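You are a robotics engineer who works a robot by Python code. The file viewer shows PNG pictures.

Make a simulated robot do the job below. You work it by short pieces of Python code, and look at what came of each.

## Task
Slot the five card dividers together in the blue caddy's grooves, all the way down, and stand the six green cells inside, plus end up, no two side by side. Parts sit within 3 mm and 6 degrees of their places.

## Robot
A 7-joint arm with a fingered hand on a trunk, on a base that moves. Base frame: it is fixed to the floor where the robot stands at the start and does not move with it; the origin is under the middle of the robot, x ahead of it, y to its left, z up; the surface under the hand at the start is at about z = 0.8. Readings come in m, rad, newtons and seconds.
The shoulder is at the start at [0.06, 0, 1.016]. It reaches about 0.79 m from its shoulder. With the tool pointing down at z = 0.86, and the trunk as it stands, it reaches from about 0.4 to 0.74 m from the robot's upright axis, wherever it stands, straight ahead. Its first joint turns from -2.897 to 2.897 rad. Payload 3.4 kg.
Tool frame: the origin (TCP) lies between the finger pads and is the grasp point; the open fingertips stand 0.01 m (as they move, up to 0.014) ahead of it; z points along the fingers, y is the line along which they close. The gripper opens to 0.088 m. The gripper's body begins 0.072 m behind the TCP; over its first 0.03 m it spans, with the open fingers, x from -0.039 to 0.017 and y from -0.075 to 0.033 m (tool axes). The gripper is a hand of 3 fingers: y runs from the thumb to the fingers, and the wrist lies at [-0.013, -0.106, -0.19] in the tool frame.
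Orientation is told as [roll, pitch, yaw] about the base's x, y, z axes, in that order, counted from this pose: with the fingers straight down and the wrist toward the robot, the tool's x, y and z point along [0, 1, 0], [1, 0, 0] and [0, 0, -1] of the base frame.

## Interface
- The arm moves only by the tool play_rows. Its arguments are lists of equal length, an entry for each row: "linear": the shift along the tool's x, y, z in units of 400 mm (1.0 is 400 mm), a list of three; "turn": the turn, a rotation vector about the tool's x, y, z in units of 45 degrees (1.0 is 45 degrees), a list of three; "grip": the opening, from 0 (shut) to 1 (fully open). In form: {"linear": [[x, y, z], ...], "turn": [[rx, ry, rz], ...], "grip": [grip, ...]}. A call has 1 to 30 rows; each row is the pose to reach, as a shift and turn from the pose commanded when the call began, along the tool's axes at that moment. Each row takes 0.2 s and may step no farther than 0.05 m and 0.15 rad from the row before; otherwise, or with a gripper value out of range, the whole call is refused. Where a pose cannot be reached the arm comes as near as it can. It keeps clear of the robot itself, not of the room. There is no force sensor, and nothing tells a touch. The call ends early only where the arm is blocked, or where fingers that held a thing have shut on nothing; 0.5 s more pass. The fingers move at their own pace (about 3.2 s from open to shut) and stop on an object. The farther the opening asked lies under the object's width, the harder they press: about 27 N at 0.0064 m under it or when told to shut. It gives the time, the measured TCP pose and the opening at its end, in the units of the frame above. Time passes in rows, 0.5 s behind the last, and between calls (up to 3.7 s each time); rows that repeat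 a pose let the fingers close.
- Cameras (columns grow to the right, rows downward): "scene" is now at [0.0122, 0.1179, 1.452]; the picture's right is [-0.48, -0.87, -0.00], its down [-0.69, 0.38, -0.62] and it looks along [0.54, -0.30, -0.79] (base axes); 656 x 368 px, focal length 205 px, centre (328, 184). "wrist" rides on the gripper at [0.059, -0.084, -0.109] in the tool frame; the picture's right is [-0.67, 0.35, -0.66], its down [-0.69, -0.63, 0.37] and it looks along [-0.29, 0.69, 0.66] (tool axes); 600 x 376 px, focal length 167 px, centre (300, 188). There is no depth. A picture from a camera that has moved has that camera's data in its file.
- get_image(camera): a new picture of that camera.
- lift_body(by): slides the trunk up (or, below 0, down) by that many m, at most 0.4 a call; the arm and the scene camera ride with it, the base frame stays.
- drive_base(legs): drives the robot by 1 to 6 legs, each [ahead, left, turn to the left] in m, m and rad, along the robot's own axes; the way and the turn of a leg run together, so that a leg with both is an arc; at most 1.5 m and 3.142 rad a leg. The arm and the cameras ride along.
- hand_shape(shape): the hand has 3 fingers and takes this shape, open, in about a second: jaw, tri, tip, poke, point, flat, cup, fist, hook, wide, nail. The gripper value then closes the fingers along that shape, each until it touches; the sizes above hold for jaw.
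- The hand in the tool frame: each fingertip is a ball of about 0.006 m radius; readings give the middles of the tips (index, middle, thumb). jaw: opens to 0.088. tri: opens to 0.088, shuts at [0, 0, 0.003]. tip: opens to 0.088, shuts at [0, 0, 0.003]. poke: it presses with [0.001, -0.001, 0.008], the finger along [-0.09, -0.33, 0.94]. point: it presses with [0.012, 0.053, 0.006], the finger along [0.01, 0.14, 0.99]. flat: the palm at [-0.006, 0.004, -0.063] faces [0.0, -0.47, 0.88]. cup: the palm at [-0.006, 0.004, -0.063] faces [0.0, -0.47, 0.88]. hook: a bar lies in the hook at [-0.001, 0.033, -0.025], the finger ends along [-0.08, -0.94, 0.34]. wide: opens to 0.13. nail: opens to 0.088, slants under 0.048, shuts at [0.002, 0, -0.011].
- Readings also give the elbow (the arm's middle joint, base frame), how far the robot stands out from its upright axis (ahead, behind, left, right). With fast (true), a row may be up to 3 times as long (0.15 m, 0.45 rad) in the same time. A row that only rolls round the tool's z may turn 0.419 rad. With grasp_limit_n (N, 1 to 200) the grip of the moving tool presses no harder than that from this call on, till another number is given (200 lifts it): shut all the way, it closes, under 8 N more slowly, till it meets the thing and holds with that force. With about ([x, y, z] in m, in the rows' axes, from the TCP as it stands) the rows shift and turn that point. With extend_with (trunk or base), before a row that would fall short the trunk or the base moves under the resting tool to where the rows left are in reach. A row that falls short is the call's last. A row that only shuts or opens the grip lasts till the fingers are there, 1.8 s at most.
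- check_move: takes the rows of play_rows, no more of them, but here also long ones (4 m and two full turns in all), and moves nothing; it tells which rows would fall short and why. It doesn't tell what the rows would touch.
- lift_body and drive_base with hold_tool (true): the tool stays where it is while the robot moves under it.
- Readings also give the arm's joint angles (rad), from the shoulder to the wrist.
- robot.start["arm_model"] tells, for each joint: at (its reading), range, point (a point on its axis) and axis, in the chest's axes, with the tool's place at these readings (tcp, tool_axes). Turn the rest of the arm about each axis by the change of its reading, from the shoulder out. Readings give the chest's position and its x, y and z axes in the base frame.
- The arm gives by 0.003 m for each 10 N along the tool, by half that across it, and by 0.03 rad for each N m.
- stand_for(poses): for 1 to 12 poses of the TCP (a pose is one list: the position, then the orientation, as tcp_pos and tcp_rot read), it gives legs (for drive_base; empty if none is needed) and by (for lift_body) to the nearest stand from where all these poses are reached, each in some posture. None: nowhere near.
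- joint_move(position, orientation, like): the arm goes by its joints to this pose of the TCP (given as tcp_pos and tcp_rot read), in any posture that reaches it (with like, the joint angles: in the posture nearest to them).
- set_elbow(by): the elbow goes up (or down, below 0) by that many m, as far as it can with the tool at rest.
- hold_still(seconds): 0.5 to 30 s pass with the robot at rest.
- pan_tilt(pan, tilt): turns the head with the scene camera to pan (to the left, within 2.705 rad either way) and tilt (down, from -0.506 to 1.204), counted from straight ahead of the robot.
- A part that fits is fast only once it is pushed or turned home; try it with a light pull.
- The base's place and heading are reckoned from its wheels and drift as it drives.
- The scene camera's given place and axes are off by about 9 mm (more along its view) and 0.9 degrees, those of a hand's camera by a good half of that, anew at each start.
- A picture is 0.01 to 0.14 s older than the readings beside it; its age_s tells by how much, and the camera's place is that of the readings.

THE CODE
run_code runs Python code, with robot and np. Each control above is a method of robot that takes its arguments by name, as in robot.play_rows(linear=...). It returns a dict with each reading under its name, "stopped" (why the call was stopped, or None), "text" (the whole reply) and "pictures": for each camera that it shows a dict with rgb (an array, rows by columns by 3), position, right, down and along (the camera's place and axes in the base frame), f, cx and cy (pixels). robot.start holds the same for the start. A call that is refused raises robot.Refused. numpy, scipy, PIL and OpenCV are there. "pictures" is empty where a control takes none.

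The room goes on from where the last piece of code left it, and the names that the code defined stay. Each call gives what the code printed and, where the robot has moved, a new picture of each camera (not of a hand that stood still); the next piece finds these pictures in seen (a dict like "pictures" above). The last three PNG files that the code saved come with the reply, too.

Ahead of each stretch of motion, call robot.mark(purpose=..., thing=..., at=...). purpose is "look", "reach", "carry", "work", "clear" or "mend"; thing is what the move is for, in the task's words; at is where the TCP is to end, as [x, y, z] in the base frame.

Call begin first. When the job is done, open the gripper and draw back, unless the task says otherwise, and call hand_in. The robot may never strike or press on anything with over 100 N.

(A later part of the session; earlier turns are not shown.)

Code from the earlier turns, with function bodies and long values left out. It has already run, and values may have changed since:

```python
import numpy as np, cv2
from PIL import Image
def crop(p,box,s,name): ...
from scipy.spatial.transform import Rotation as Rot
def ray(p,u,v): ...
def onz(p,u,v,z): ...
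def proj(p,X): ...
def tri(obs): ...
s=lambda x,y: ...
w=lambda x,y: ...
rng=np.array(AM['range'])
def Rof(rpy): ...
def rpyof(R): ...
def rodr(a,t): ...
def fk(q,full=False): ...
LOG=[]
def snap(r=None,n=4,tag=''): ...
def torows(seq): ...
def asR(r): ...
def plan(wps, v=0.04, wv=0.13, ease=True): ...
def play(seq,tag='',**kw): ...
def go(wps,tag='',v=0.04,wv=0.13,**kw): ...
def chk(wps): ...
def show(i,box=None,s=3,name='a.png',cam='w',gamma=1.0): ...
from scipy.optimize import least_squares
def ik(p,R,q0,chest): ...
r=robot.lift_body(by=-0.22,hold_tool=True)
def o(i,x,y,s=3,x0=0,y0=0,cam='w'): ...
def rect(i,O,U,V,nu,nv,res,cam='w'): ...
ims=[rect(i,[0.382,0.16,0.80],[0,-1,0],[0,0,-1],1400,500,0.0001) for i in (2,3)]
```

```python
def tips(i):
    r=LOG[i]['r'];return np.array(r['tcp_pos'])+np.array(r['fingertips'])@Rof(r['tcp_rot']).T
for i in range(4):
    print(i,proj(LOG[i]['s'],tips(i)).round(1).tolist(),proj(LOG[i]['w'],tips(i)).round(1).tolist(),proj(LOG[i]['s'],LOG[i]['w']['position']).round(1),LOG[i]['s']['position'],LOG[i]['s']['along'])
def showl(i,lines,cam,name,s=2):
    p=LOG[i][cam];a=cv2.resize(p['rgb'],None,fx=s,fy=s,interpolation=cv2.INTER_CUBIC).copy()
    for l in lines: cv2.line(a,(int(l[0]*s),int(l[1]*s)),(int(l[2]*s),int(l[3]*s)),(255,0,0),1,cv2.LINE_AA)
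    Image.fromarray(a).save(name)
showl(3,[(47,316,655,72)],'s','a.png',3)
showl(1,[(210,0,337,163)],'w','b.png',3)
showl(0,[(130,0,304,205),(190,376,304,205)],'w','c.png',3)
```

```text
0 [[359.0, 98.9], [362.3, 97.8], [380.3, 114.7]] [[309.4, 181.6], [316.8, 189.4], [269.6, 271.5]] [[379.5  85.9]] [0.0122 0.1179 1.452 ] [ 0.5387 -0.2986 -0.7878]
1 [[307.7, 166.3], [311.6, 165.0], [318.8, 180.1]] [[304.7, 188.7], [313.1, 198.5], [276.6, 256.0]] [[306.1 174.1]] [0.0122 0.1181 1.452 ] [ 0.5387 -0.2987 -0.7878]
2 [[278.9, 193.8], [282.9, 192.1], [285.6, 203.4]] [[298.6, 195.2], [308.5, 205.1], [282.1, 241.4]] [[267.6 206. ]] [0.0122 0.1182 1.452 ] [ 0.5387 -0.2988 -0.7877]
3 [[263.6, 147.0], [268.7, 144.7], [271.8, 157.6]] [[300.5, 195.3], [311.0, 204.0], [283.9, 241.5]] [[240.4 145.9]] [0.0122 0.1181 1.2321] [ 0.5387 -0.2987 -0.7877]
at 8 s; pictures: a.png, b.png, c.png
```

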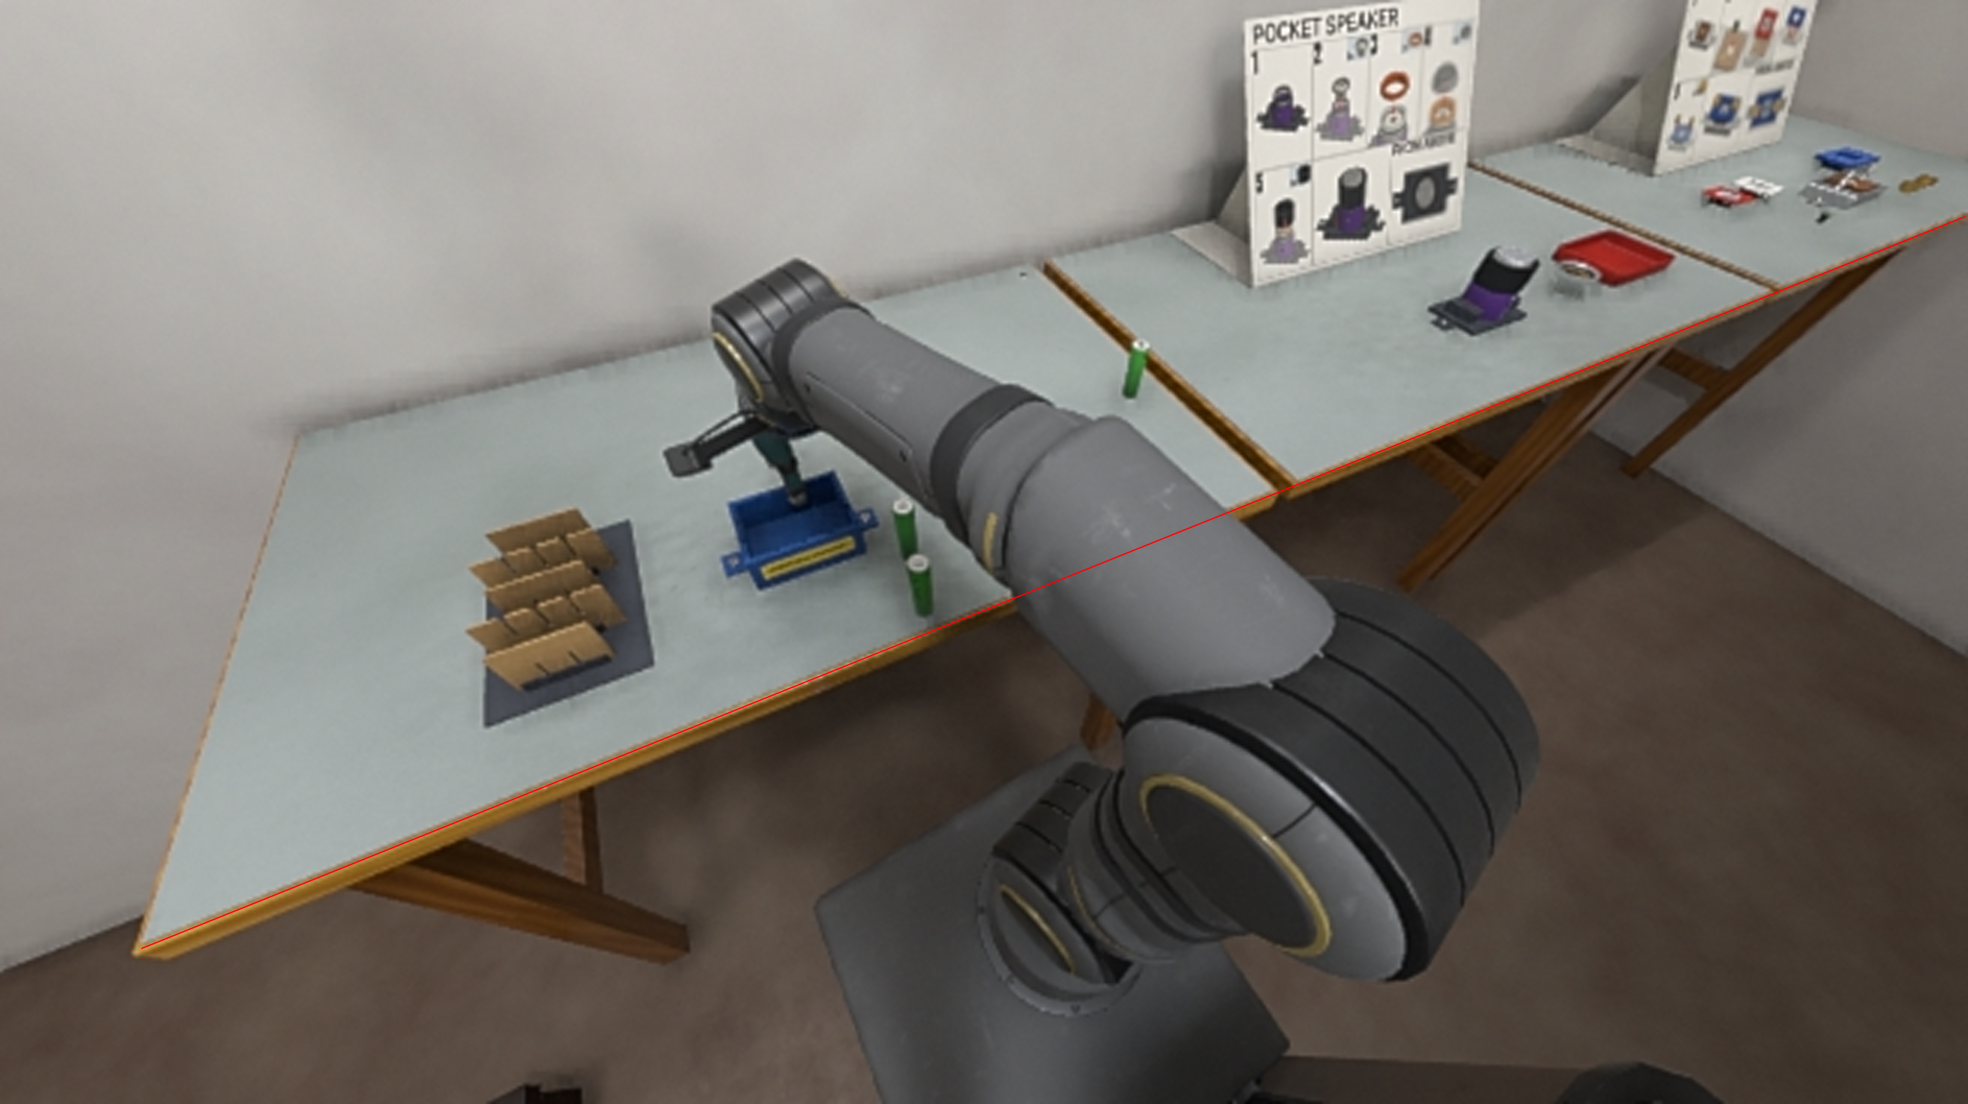

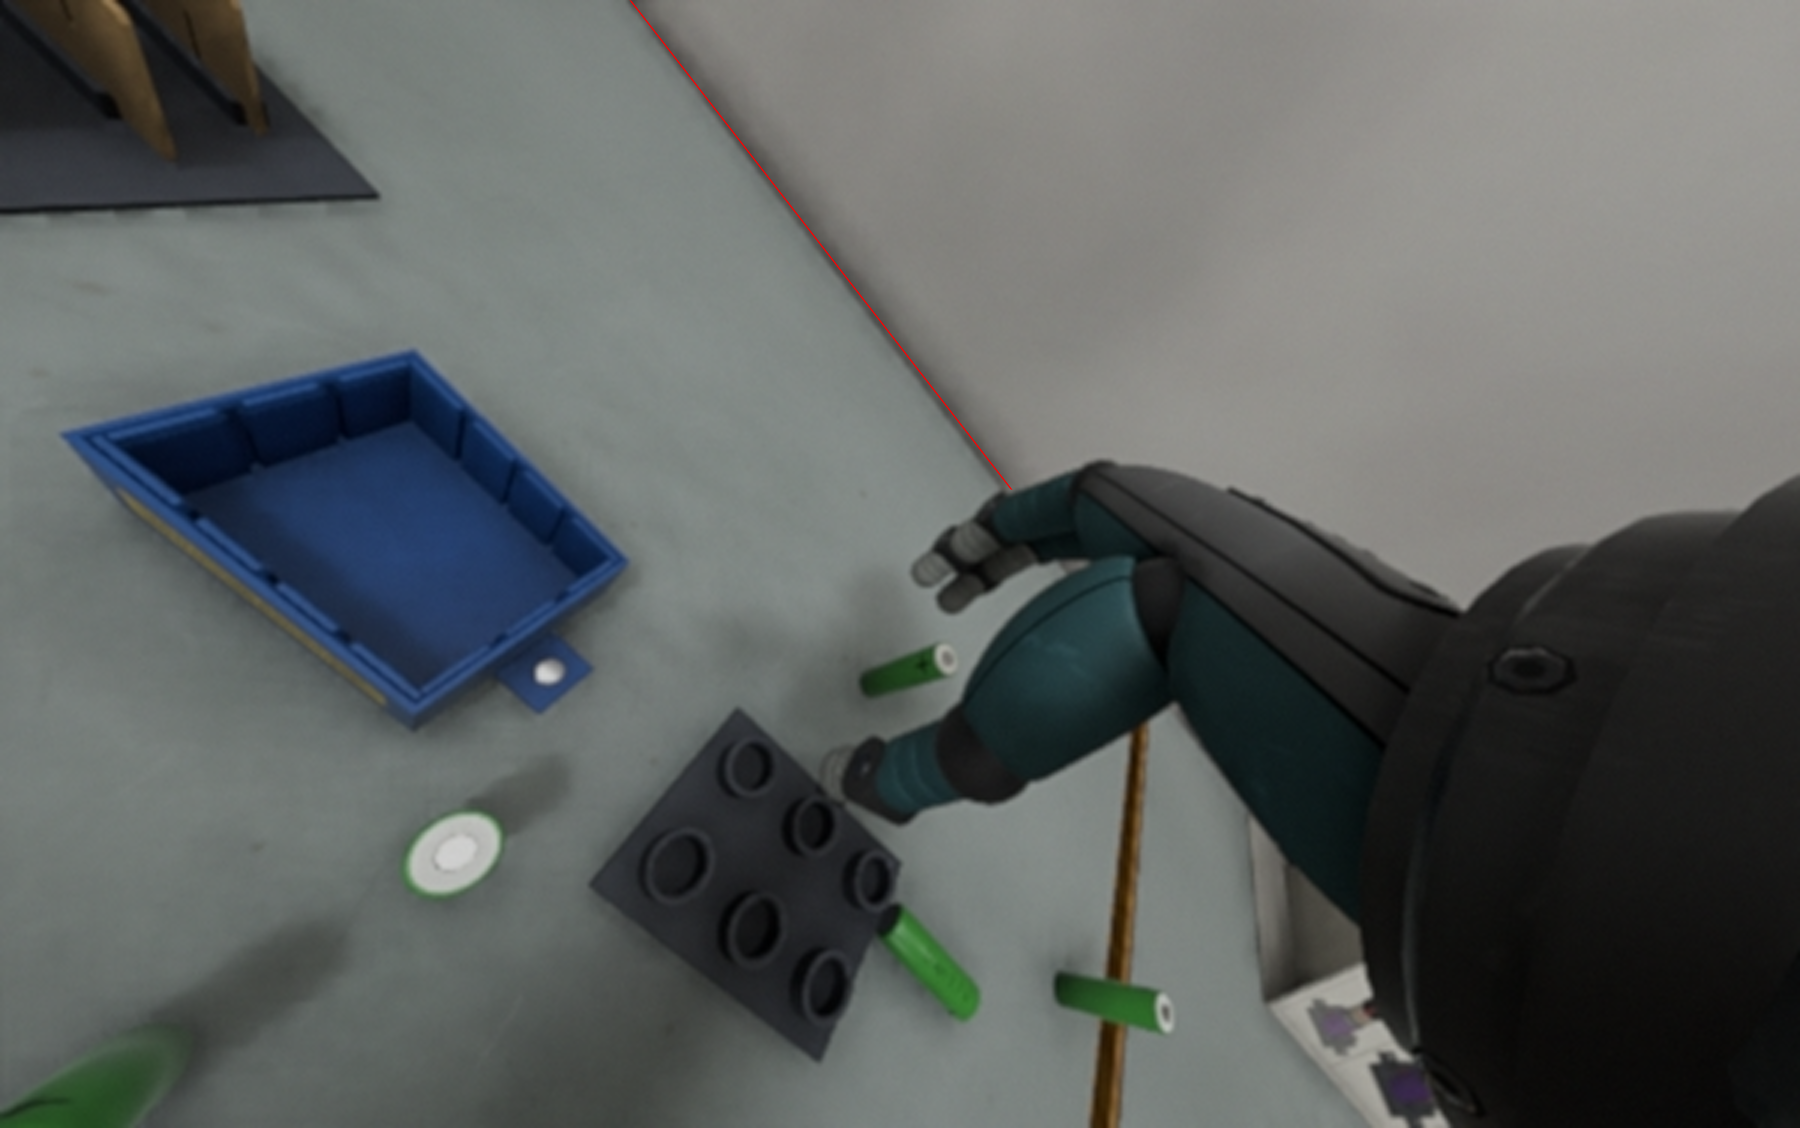

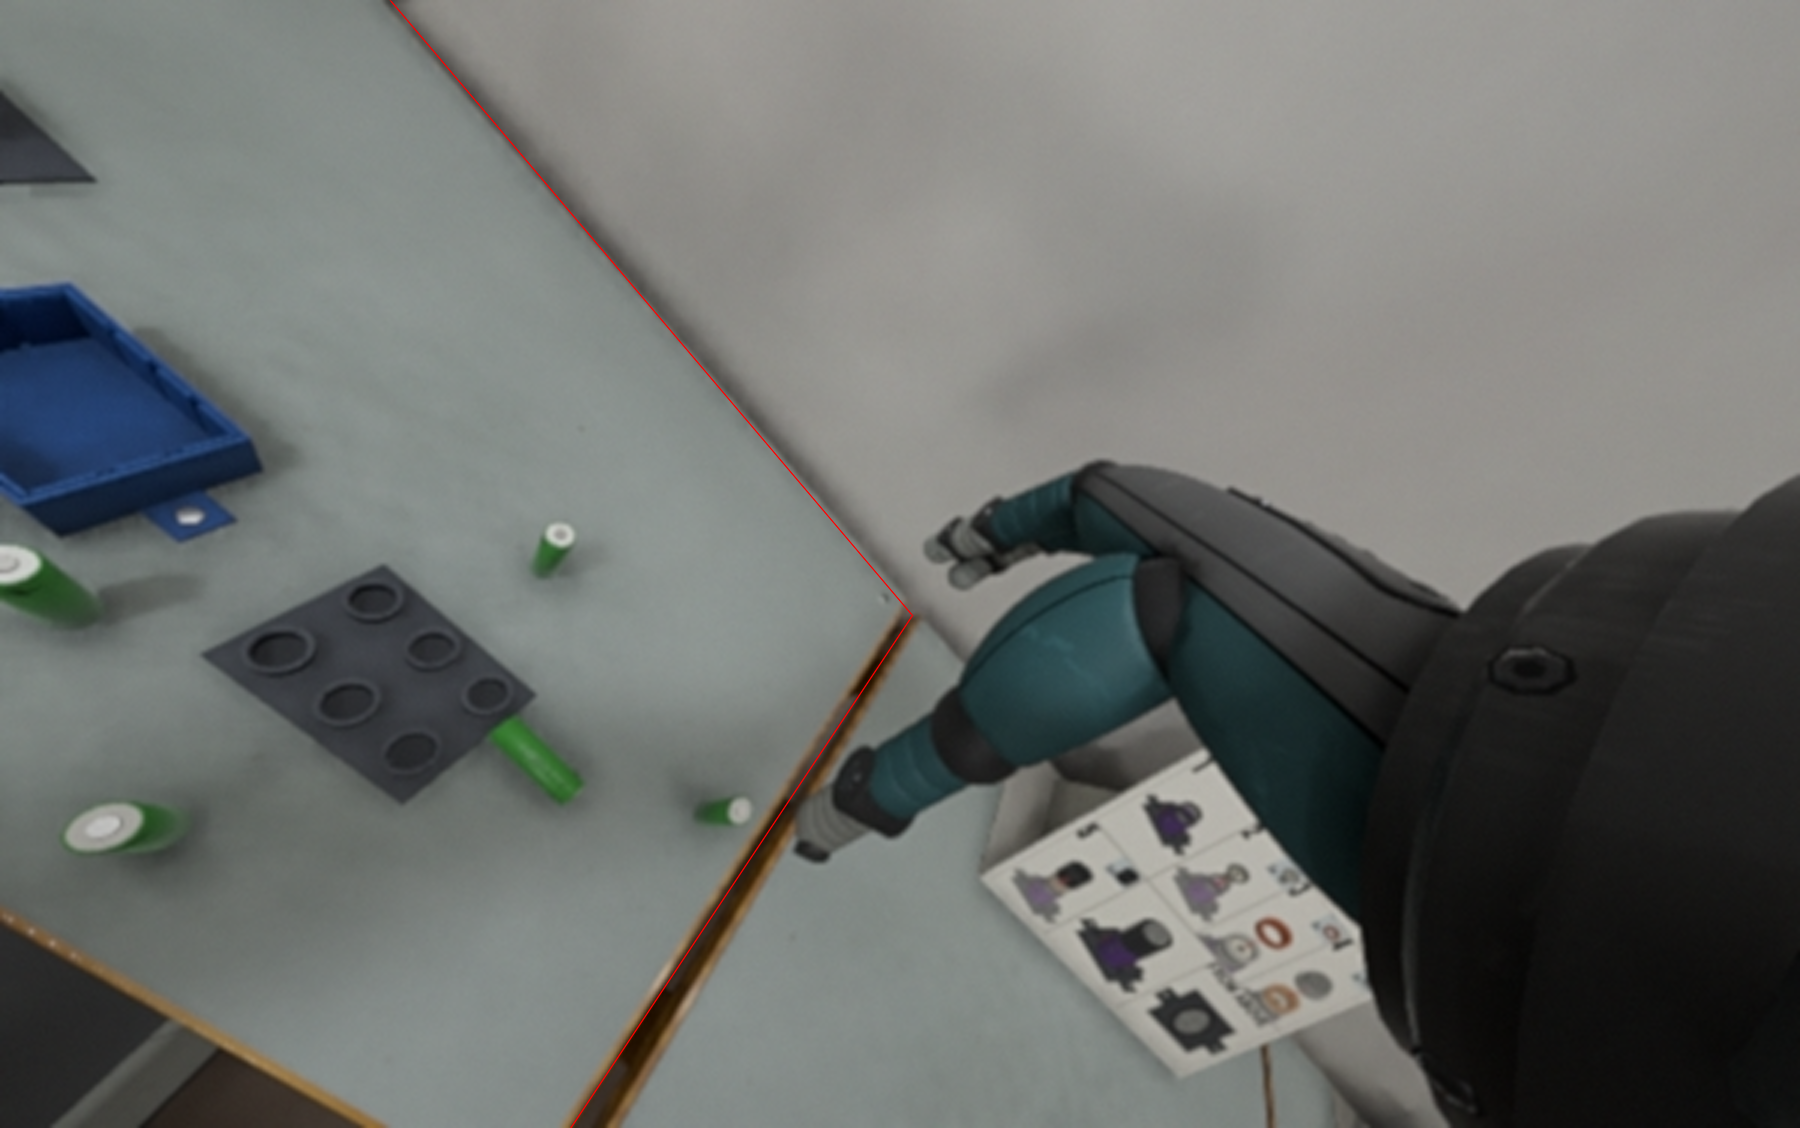

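```python
def s0(x,y): return (0,'s',180+x/6,150+y/6)
def s3(x,y): return (3,'s',130+x/5,100+y/5)
def w0(x,y): return (0,'w',x/4,20+y/4)
def wi(i,x,y,s=3,x0=0,y0=0): return (i,'w',x0+x/s,y0+y/s)
OBS={
'cadFL':[wi(1,415,349),wi(2,767,523),w0(93,297),s0(497,361),s3(564,337)],
'cadNL':[wi(1,62,434),wi(2,545,709)],
'cadNR':[wi(1,416,712),wi(2,856,970),w0(35,594)],
'cadFR':[wi(1,629,562),w0(331,502),s0(654,306),s3(739,285)],
'cadNRb':[wi(1,415,731),w0(80,636),s0(704,434),s3(793,422)],
'cadNLb':[wi(2,522,733),s0(543,499),s3(613,483)],
'screwR':[wi(1,549,671),w0(254,607),s0(704,374),s3(795,362)],
'screwL':[wi(2,610,601),s0(505,454),s3(574,437)],
'matFR':[wi(1,379,195),wi(2,651,318),w0(130,161),s0(339,378),s3(399,366)],
'matNR':[s0(397,626),s3(440,607)],'matNL':[s0(161,727),s3(158,712)],
'tray1':[wi(1,738,707),wi(2,1008,853),w0(512,672),s0(779,287)],
'tray2':[wi(1,902,863),w0(716,847),s0(945,222)],
'tray3':[wi(1,821,1062),w0(537,994),s0(1004,316)],
'tray4':[wi(1,589,884),w0(268,793),s0(834,386)],
'c4top':[wi(1,945,659),w0(746,633),s0(808,128),(2,'w',403,264)],
'c5top':[wi(1,1164,1012),w0(987,1000),s3(1251,74)],
'c3top':[w0(139,1022),s0(965,366)],
'c1top':[wi(1,454,853),w0(8,672),s0(764,381),s3(855,345)],
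'c2top':[s0(788,480),s3(881,437)],
}
def camR(p): 
    M=np.array([p['right'],p['down'],p['along']]).T;U,_,Vt=np.linalg.svd(M);return U@Vt
def corr(p,x):
    R=camR(p);q=dict(p);q['position']=np.array(p['position'])+R@x[:3];R=R@Rot.from_rotvec(x[3:6]).as_matrix()
    q['right'],q['down'],q['along']=R.T;q['f']=p['f']*(1+x[6]);return q
names=list(OBS)
X0=np.array([tri([(LOG[i][c],u,v) for i,c,u,v in OBS[n]])[0] for n in names])
TIPOBS=[(3,'s',2,266,166.3),(1,'w',0,927/3,571/3),(1,'w',1,951/3,599/3),(2,'w',0,917/3,594/3),(2,'w',1,941/3,620/3)]
def res(x):
    cw,cs=x[:7],x[7:14];X=x[14:].reshape(-1,3);out=[]
    C={(i,c):corr(LOG[i][c],cw if c=='w' else cs) for i in range(4) for c in 'ws'}
    for n,Xn in zip(names,X):
        for i,c,u,v in OBS[n]: out+=list((proj(C[i,c],Xn)[0]-[u,v])/0.4)
    for i,c,k,u,v in TIPOBS: out+=list((proj(C[i,c],tips(i)[k])[0]-[u,v])/1.0)
    out+=list(cw/[.005,.005,.007,.01,.01,.01,.01])+list(cs/[.009,.009,.015,.016,.016,.016,.01])
    return np.array(out)
sol=least_squares(res,np.r_[np.zeros(14),X0.ravel()])
print(sol.x[:7],sol.x[7:14],np.sqrt(np.mean(sol.fun**2)))
for n,X in zip(names,sol.x[14:].reshape(-1,3)): print(n,X)
print(sol.fun[-24:])
```

```text
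[-0.0025 -0.0046 -0.0013 -0.015  -0.0179 -0.0057 -0.0138] [-0.0003 -0.0146 -0.0054  0.0056  0.0258  0.02    0.0014] 0.6593633194614044
cadFL [0.4539 0.116  0.8439]
cadNL [0.3795 0.1231 0.8438]
cadNR [0.3711 0.0252 0.8426]
cadFR [0.4446 0.0189 0.8436]
cadNRb [0.3696 0.0255 0.8069]
cadNLb [0.3793 0.1229 0.8066]
screwR [0.4057 0.0099 0.8106]
screwL [0.4199 0.1323 0.8051]
matFR [0.5176 0.2019 0.8061]
matNR [0.349  0.2163 0.8091]
matNL [0.3601 0.3351 0.8075]
tray1 [ 0.4407 -0.0599  0.8072]
tray2 [ 0.4293 -0.1816  0.8087]
tray3 [ 0.3476 -0.1747  0.8096]
tray4 [ 0.3588 -0.0527  0.8082]
c4top [ 0.5012 -0.1184  0.8675]
c5top [ 0.4302 -0.3302  0.8698]
c3top [ 0.3001 -0.1087  0.8708]
c1top [ 0.3501 -0.0076  0.8677]
c2top [0.289  0.0085 0.8712]
[ 0.3395 -0.6776  0.8174  0.2581  0.9546  0.3902 -1.7046 -0.9034 -0.2043 -0.0052 -0.4937 -0.9193 -0.1814 -1.5048 -1.7925 -0.5743 -1.379  -0.0309 -1.6233
 -0.3614  0.3481  1.6153  1.2484  0.1444]
at 8 s; pictures: none, as the robot has not moved
```

```python
CW,CS=sol.x[:7].copy(),sol.x[7:14].copy()
def cam(i,c='w'): return corr(LOG[i][c],CW if c=='w' else CS)
def T(*ob): return tri([(cam(i,c),u,v) for i,c,u,v in ob])
print(T(wi(2,519,190),s3(336,379)),T(wi(2,160,207),s3(350,473)),T(wi(2,333,150),s3(320,434)))
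print([onz(cam(3,'s'),*s3(*a)[2:],0.855) for a in [(128,552),(132,444),(158,598),(327,534)]])
r=go([([0.435,0.10,0.885],None,0.38),([0.42,0.17,0.895],[0,0,-0.085],0.28)],'way3')
show(-1,(0,0,400,376),3,gamma=0.7)
```

```text
(array([0.4714, 0.2212, 0.8531]), [array([ 0.58, -1.19]), array([0.29, 0.33])]) (array([0.4064, 0.2252, 0.8547]), [array([-0.08, -1.16]), array([0.22, 0.13])]) (array([0.4396, 0.2341, 0.8532]), [array([ 0.07, -0.32]), array([0.07, 0.06])])
[array([0.411 , 0.3163, 0.855 ]), array([0.4764, 0.3108, 0.855 ]), array([0.3793, 0.3069, 0.855 ]), array([0.3769, 0.2402, 0.855 ])]
#4 way3 rows 3 t 9.5 pos [0.4186, 0.1709, 0.8954] rot [0.002, -0.007, -0.087] w 0.0237 | err mm [-1.4  0.9  0.4] mrad [ 1.4 -7.1 -2. ] stopped None
   q [-0.284, -0.175, 0.262, 1.772, -0.38, 1.028, 0.756] tips [[0.0048, 0.0175, 0.0033], [-0.0085, 0.0195, 0.0029], [0.0001, -0.0162, 0.0018]] chest [-0.001, 0.0001, 0.799] [0.0018, 0.0008, -0.002]
at 10 s; pictures: scene, wrist, a.png
```

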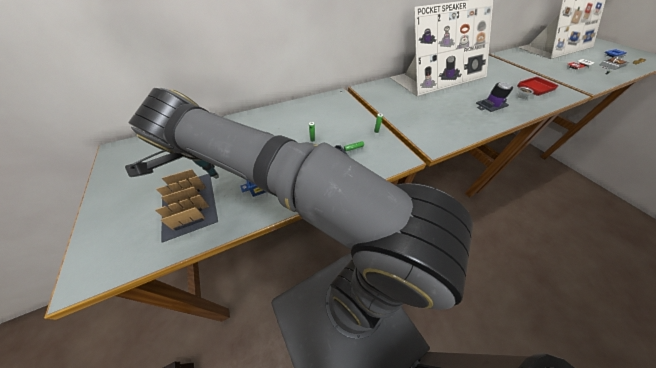

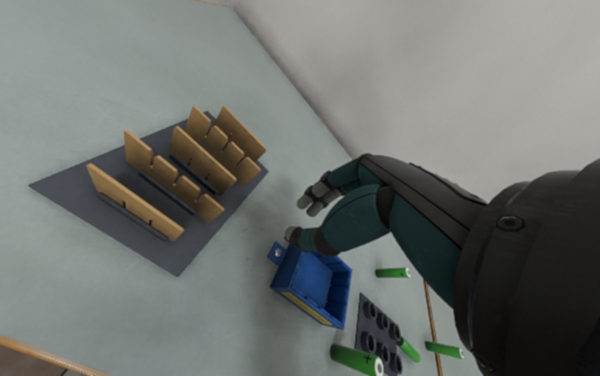

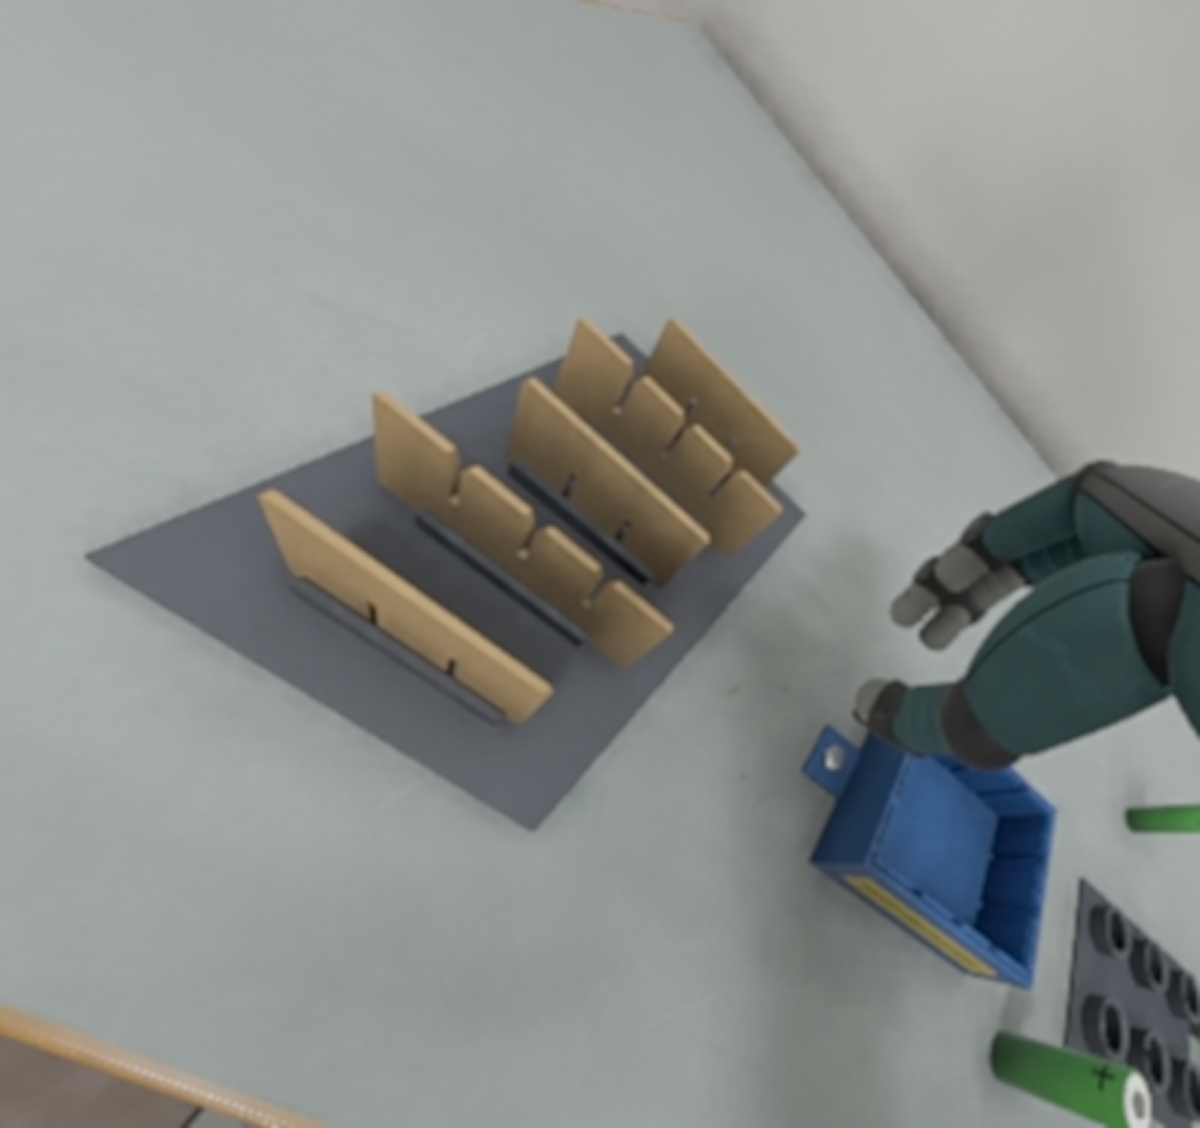

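```python
show(1,(10,105,220,250),8,'a.png',gamma=0.55)
show(3,(0,0,220,130),8,'b.png',gamma=0.7)
show(4,(75,95,275,250),8,'c.png',gamma=0.8)
```

```text
at 10 s; pictures: a.png, b.png, c.png
```

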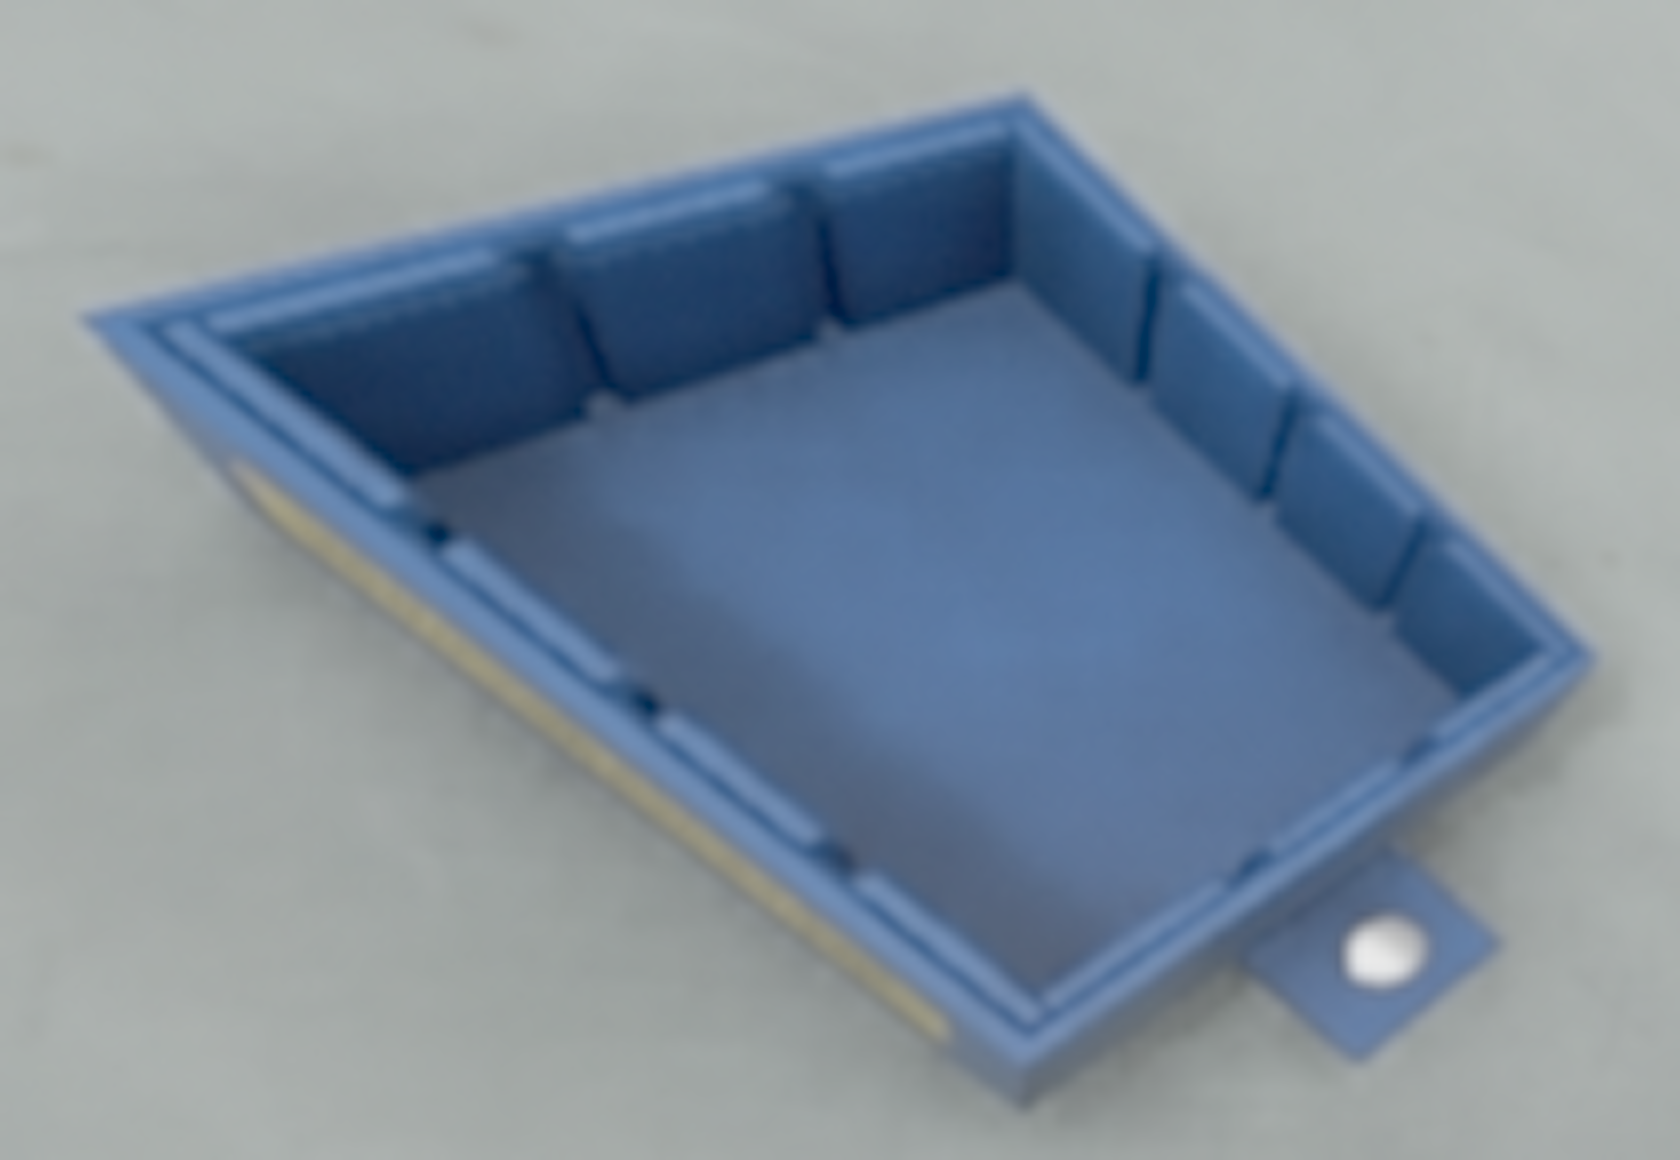

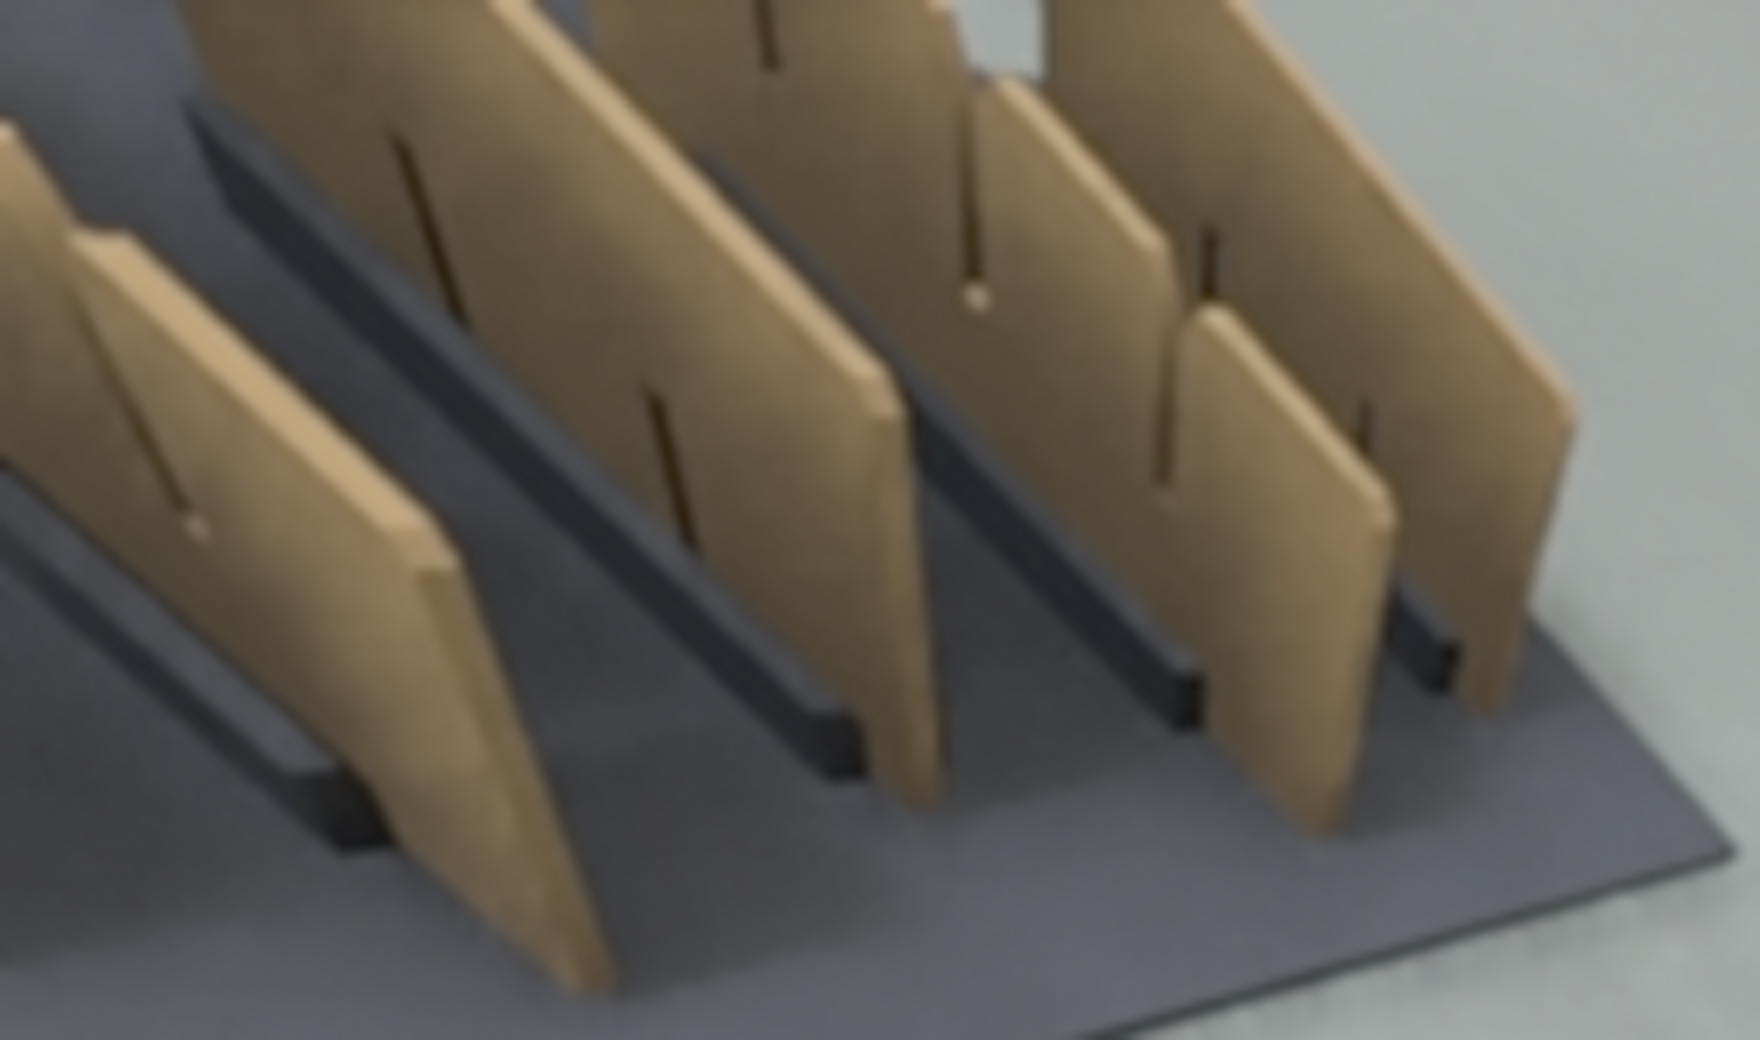

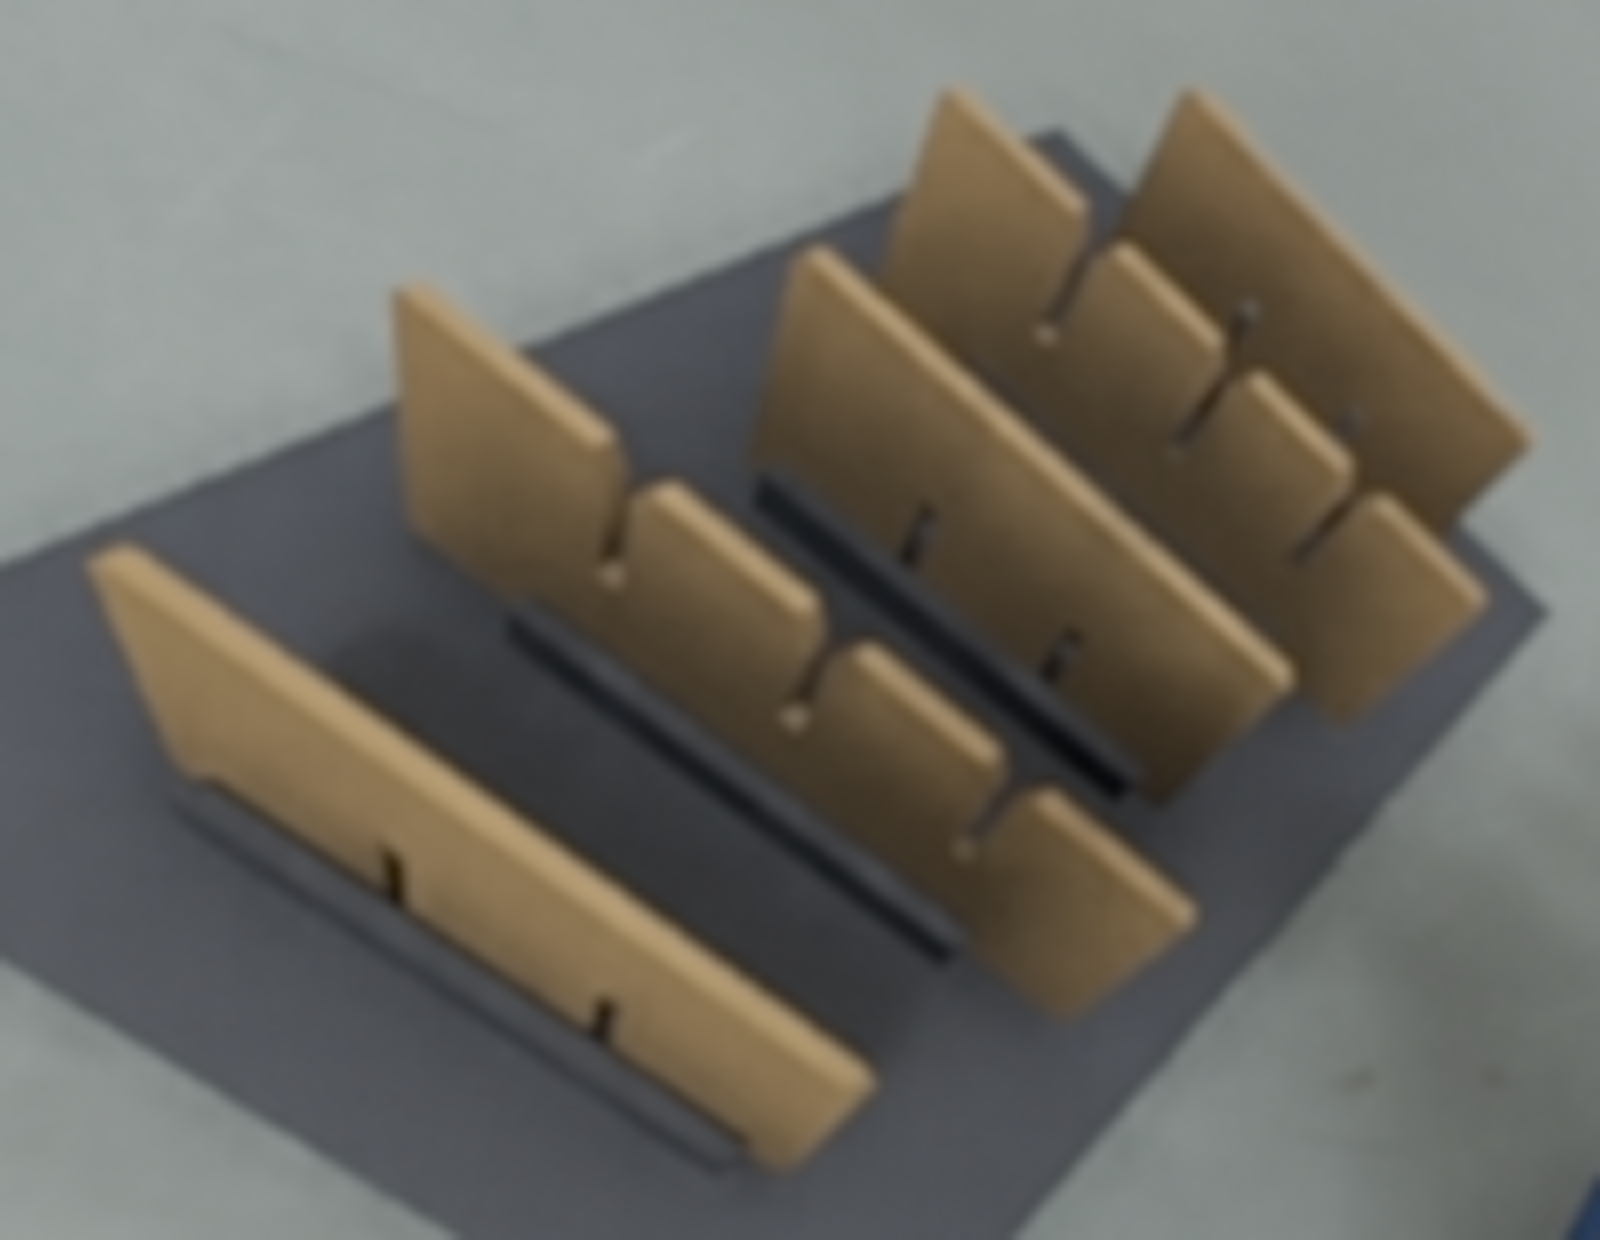

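```python
for e in LOG:
    Rt=Rof(e['r']['tcp_rot']);Rc=camR(e['w'])
    print(Rt.T@(e['w']['position']-e['r']['tcp_pos'])*1e3,Rot.from_matrix(Rt.T@Rc).as_rotvec(), Rc.T@(e['r']['tcp_pos']-e['w']['position'])*1e3)
def w4(x,y): return wi(4,x,y,8,75,95)
def w3(x,y): return wi(3,x,y,8,0,0)
for n,a,b in [('L1 slot bottom',w3(196,524),w4(964,848)),('L2 slot mid',w3(976,297),w4(1177,452)),('S2 slot top',w3(652,388),w4(1072,633)),('S2 slot top',w3(395,132),w4(927,510)),('mat',w3(1737,850),w4(1550,610)),('L1 cor',w3(428,540),w4(1190,912)),('S2 cor',w3(885,398),w4(1288,678)),('L2 cor',w3(1382,508),w4(1482,600)),('S3 cor',w3(1568,408),w4(1526,440)),('L1 bot',w3(595,990),w4(1066,1020))]:
    print(n,T(a,b))
for a in [(108,555),(868,1082),(408,290),(1190,912),(812,252),(1288,678),(952,93),(1482,600),(1190,95),(1526,440)]:
    print(onz(cam(4),*w4(*a)[2:],0.853))
import os;print(os.cpu_count())
```

```text
[  59.3322  -86.5592 -109.2816] [-0.7288  0.8163  2.2801] [ -2.0786  26.0707 149.2355]
[  58.936   -85.1588 -110.4823] [-0.7269  0.8151  2.2804] [ -3.3783  27.0727 148.9546]
[  57.4335  -85.4763 -109.3146] [-0.7292  0.8169  2.2816] [ -3.7885  25.404  147.9688]
[  59.1316  -86.759  -109.082 ] [-0.7286  0.8151  2.2806] [ -1.9387  25.6044 149.2085]
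[  58.4235  -84.6045 -110.9783] [-0.7241  0.8153  2.2845] [ -3.8621  27.141  148.7813]
L1 slot bottom (array([0.4049, 0.2503, 0.831 ]), [array([-0.55,  0.19]), array([ 0.19, -0.21])])
L2 slot mid (array([0.4703, 0.267 , 0.8303]), [array([ 0.25, -0.14]), array([-0.14,  0.13])])
S2 slot top (array([0.4372, 0.2592, 0.8301]), [array([-0.93,  0.4 ]), array([ 0.43, -0.41])])
S2 slot top (array([0.4392, 0.2817, 0.8301]), [array([-1.1,  0.4]), array([ 0.5 , -0.44])])
mat (array([0.5167, 0.2035, 0.8052]), [array([ 0.18, -0.13]), array([-0.12,  0.11])])
L1 cor (array([0.4045, 0.2272, 0.8541]), [array([-0.91,  0.36]), array([ 0.31, -0.36])])
S2 cor (array([0.437 , 0.2353, 0.8533]), [array([-0.25,  0.13]), array([ 0.11, -0.11])])
L2 cor (array([0.4675, 0.2216, 0.8533]), [array([ 0.07, -0.04]), array([-0.04,  0.04])])
S3 cor (array([0.5005, 0.2308, 0.8519]), [array([-0.07,  0.05]), array([ 0.05, -0.04])])
L1 bot (array([0.4021, 0.2271, 0.8086]), [array([-1.67,  0.8 ]), array([ 0.65, -0.79])])
[0.379  0.3104 0.853 ]
[0.3732 0.2409 0.853 ]
[0.4118 0.3184 0.853 ]
[0.4045 0.2271 0.853 ]
[0.4433 0.3044 0.853 ]
[0.4371 0.2353 0.853 ]
[0.4753 0.3123 0.853 ]
[0.4679 0.2215 0.853 ]
[0.5053 0.298  0.853 ]
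[0.4993 0.2309 0.853 ]
2
at 10 s; pictures: none, as the robot has not moved
```

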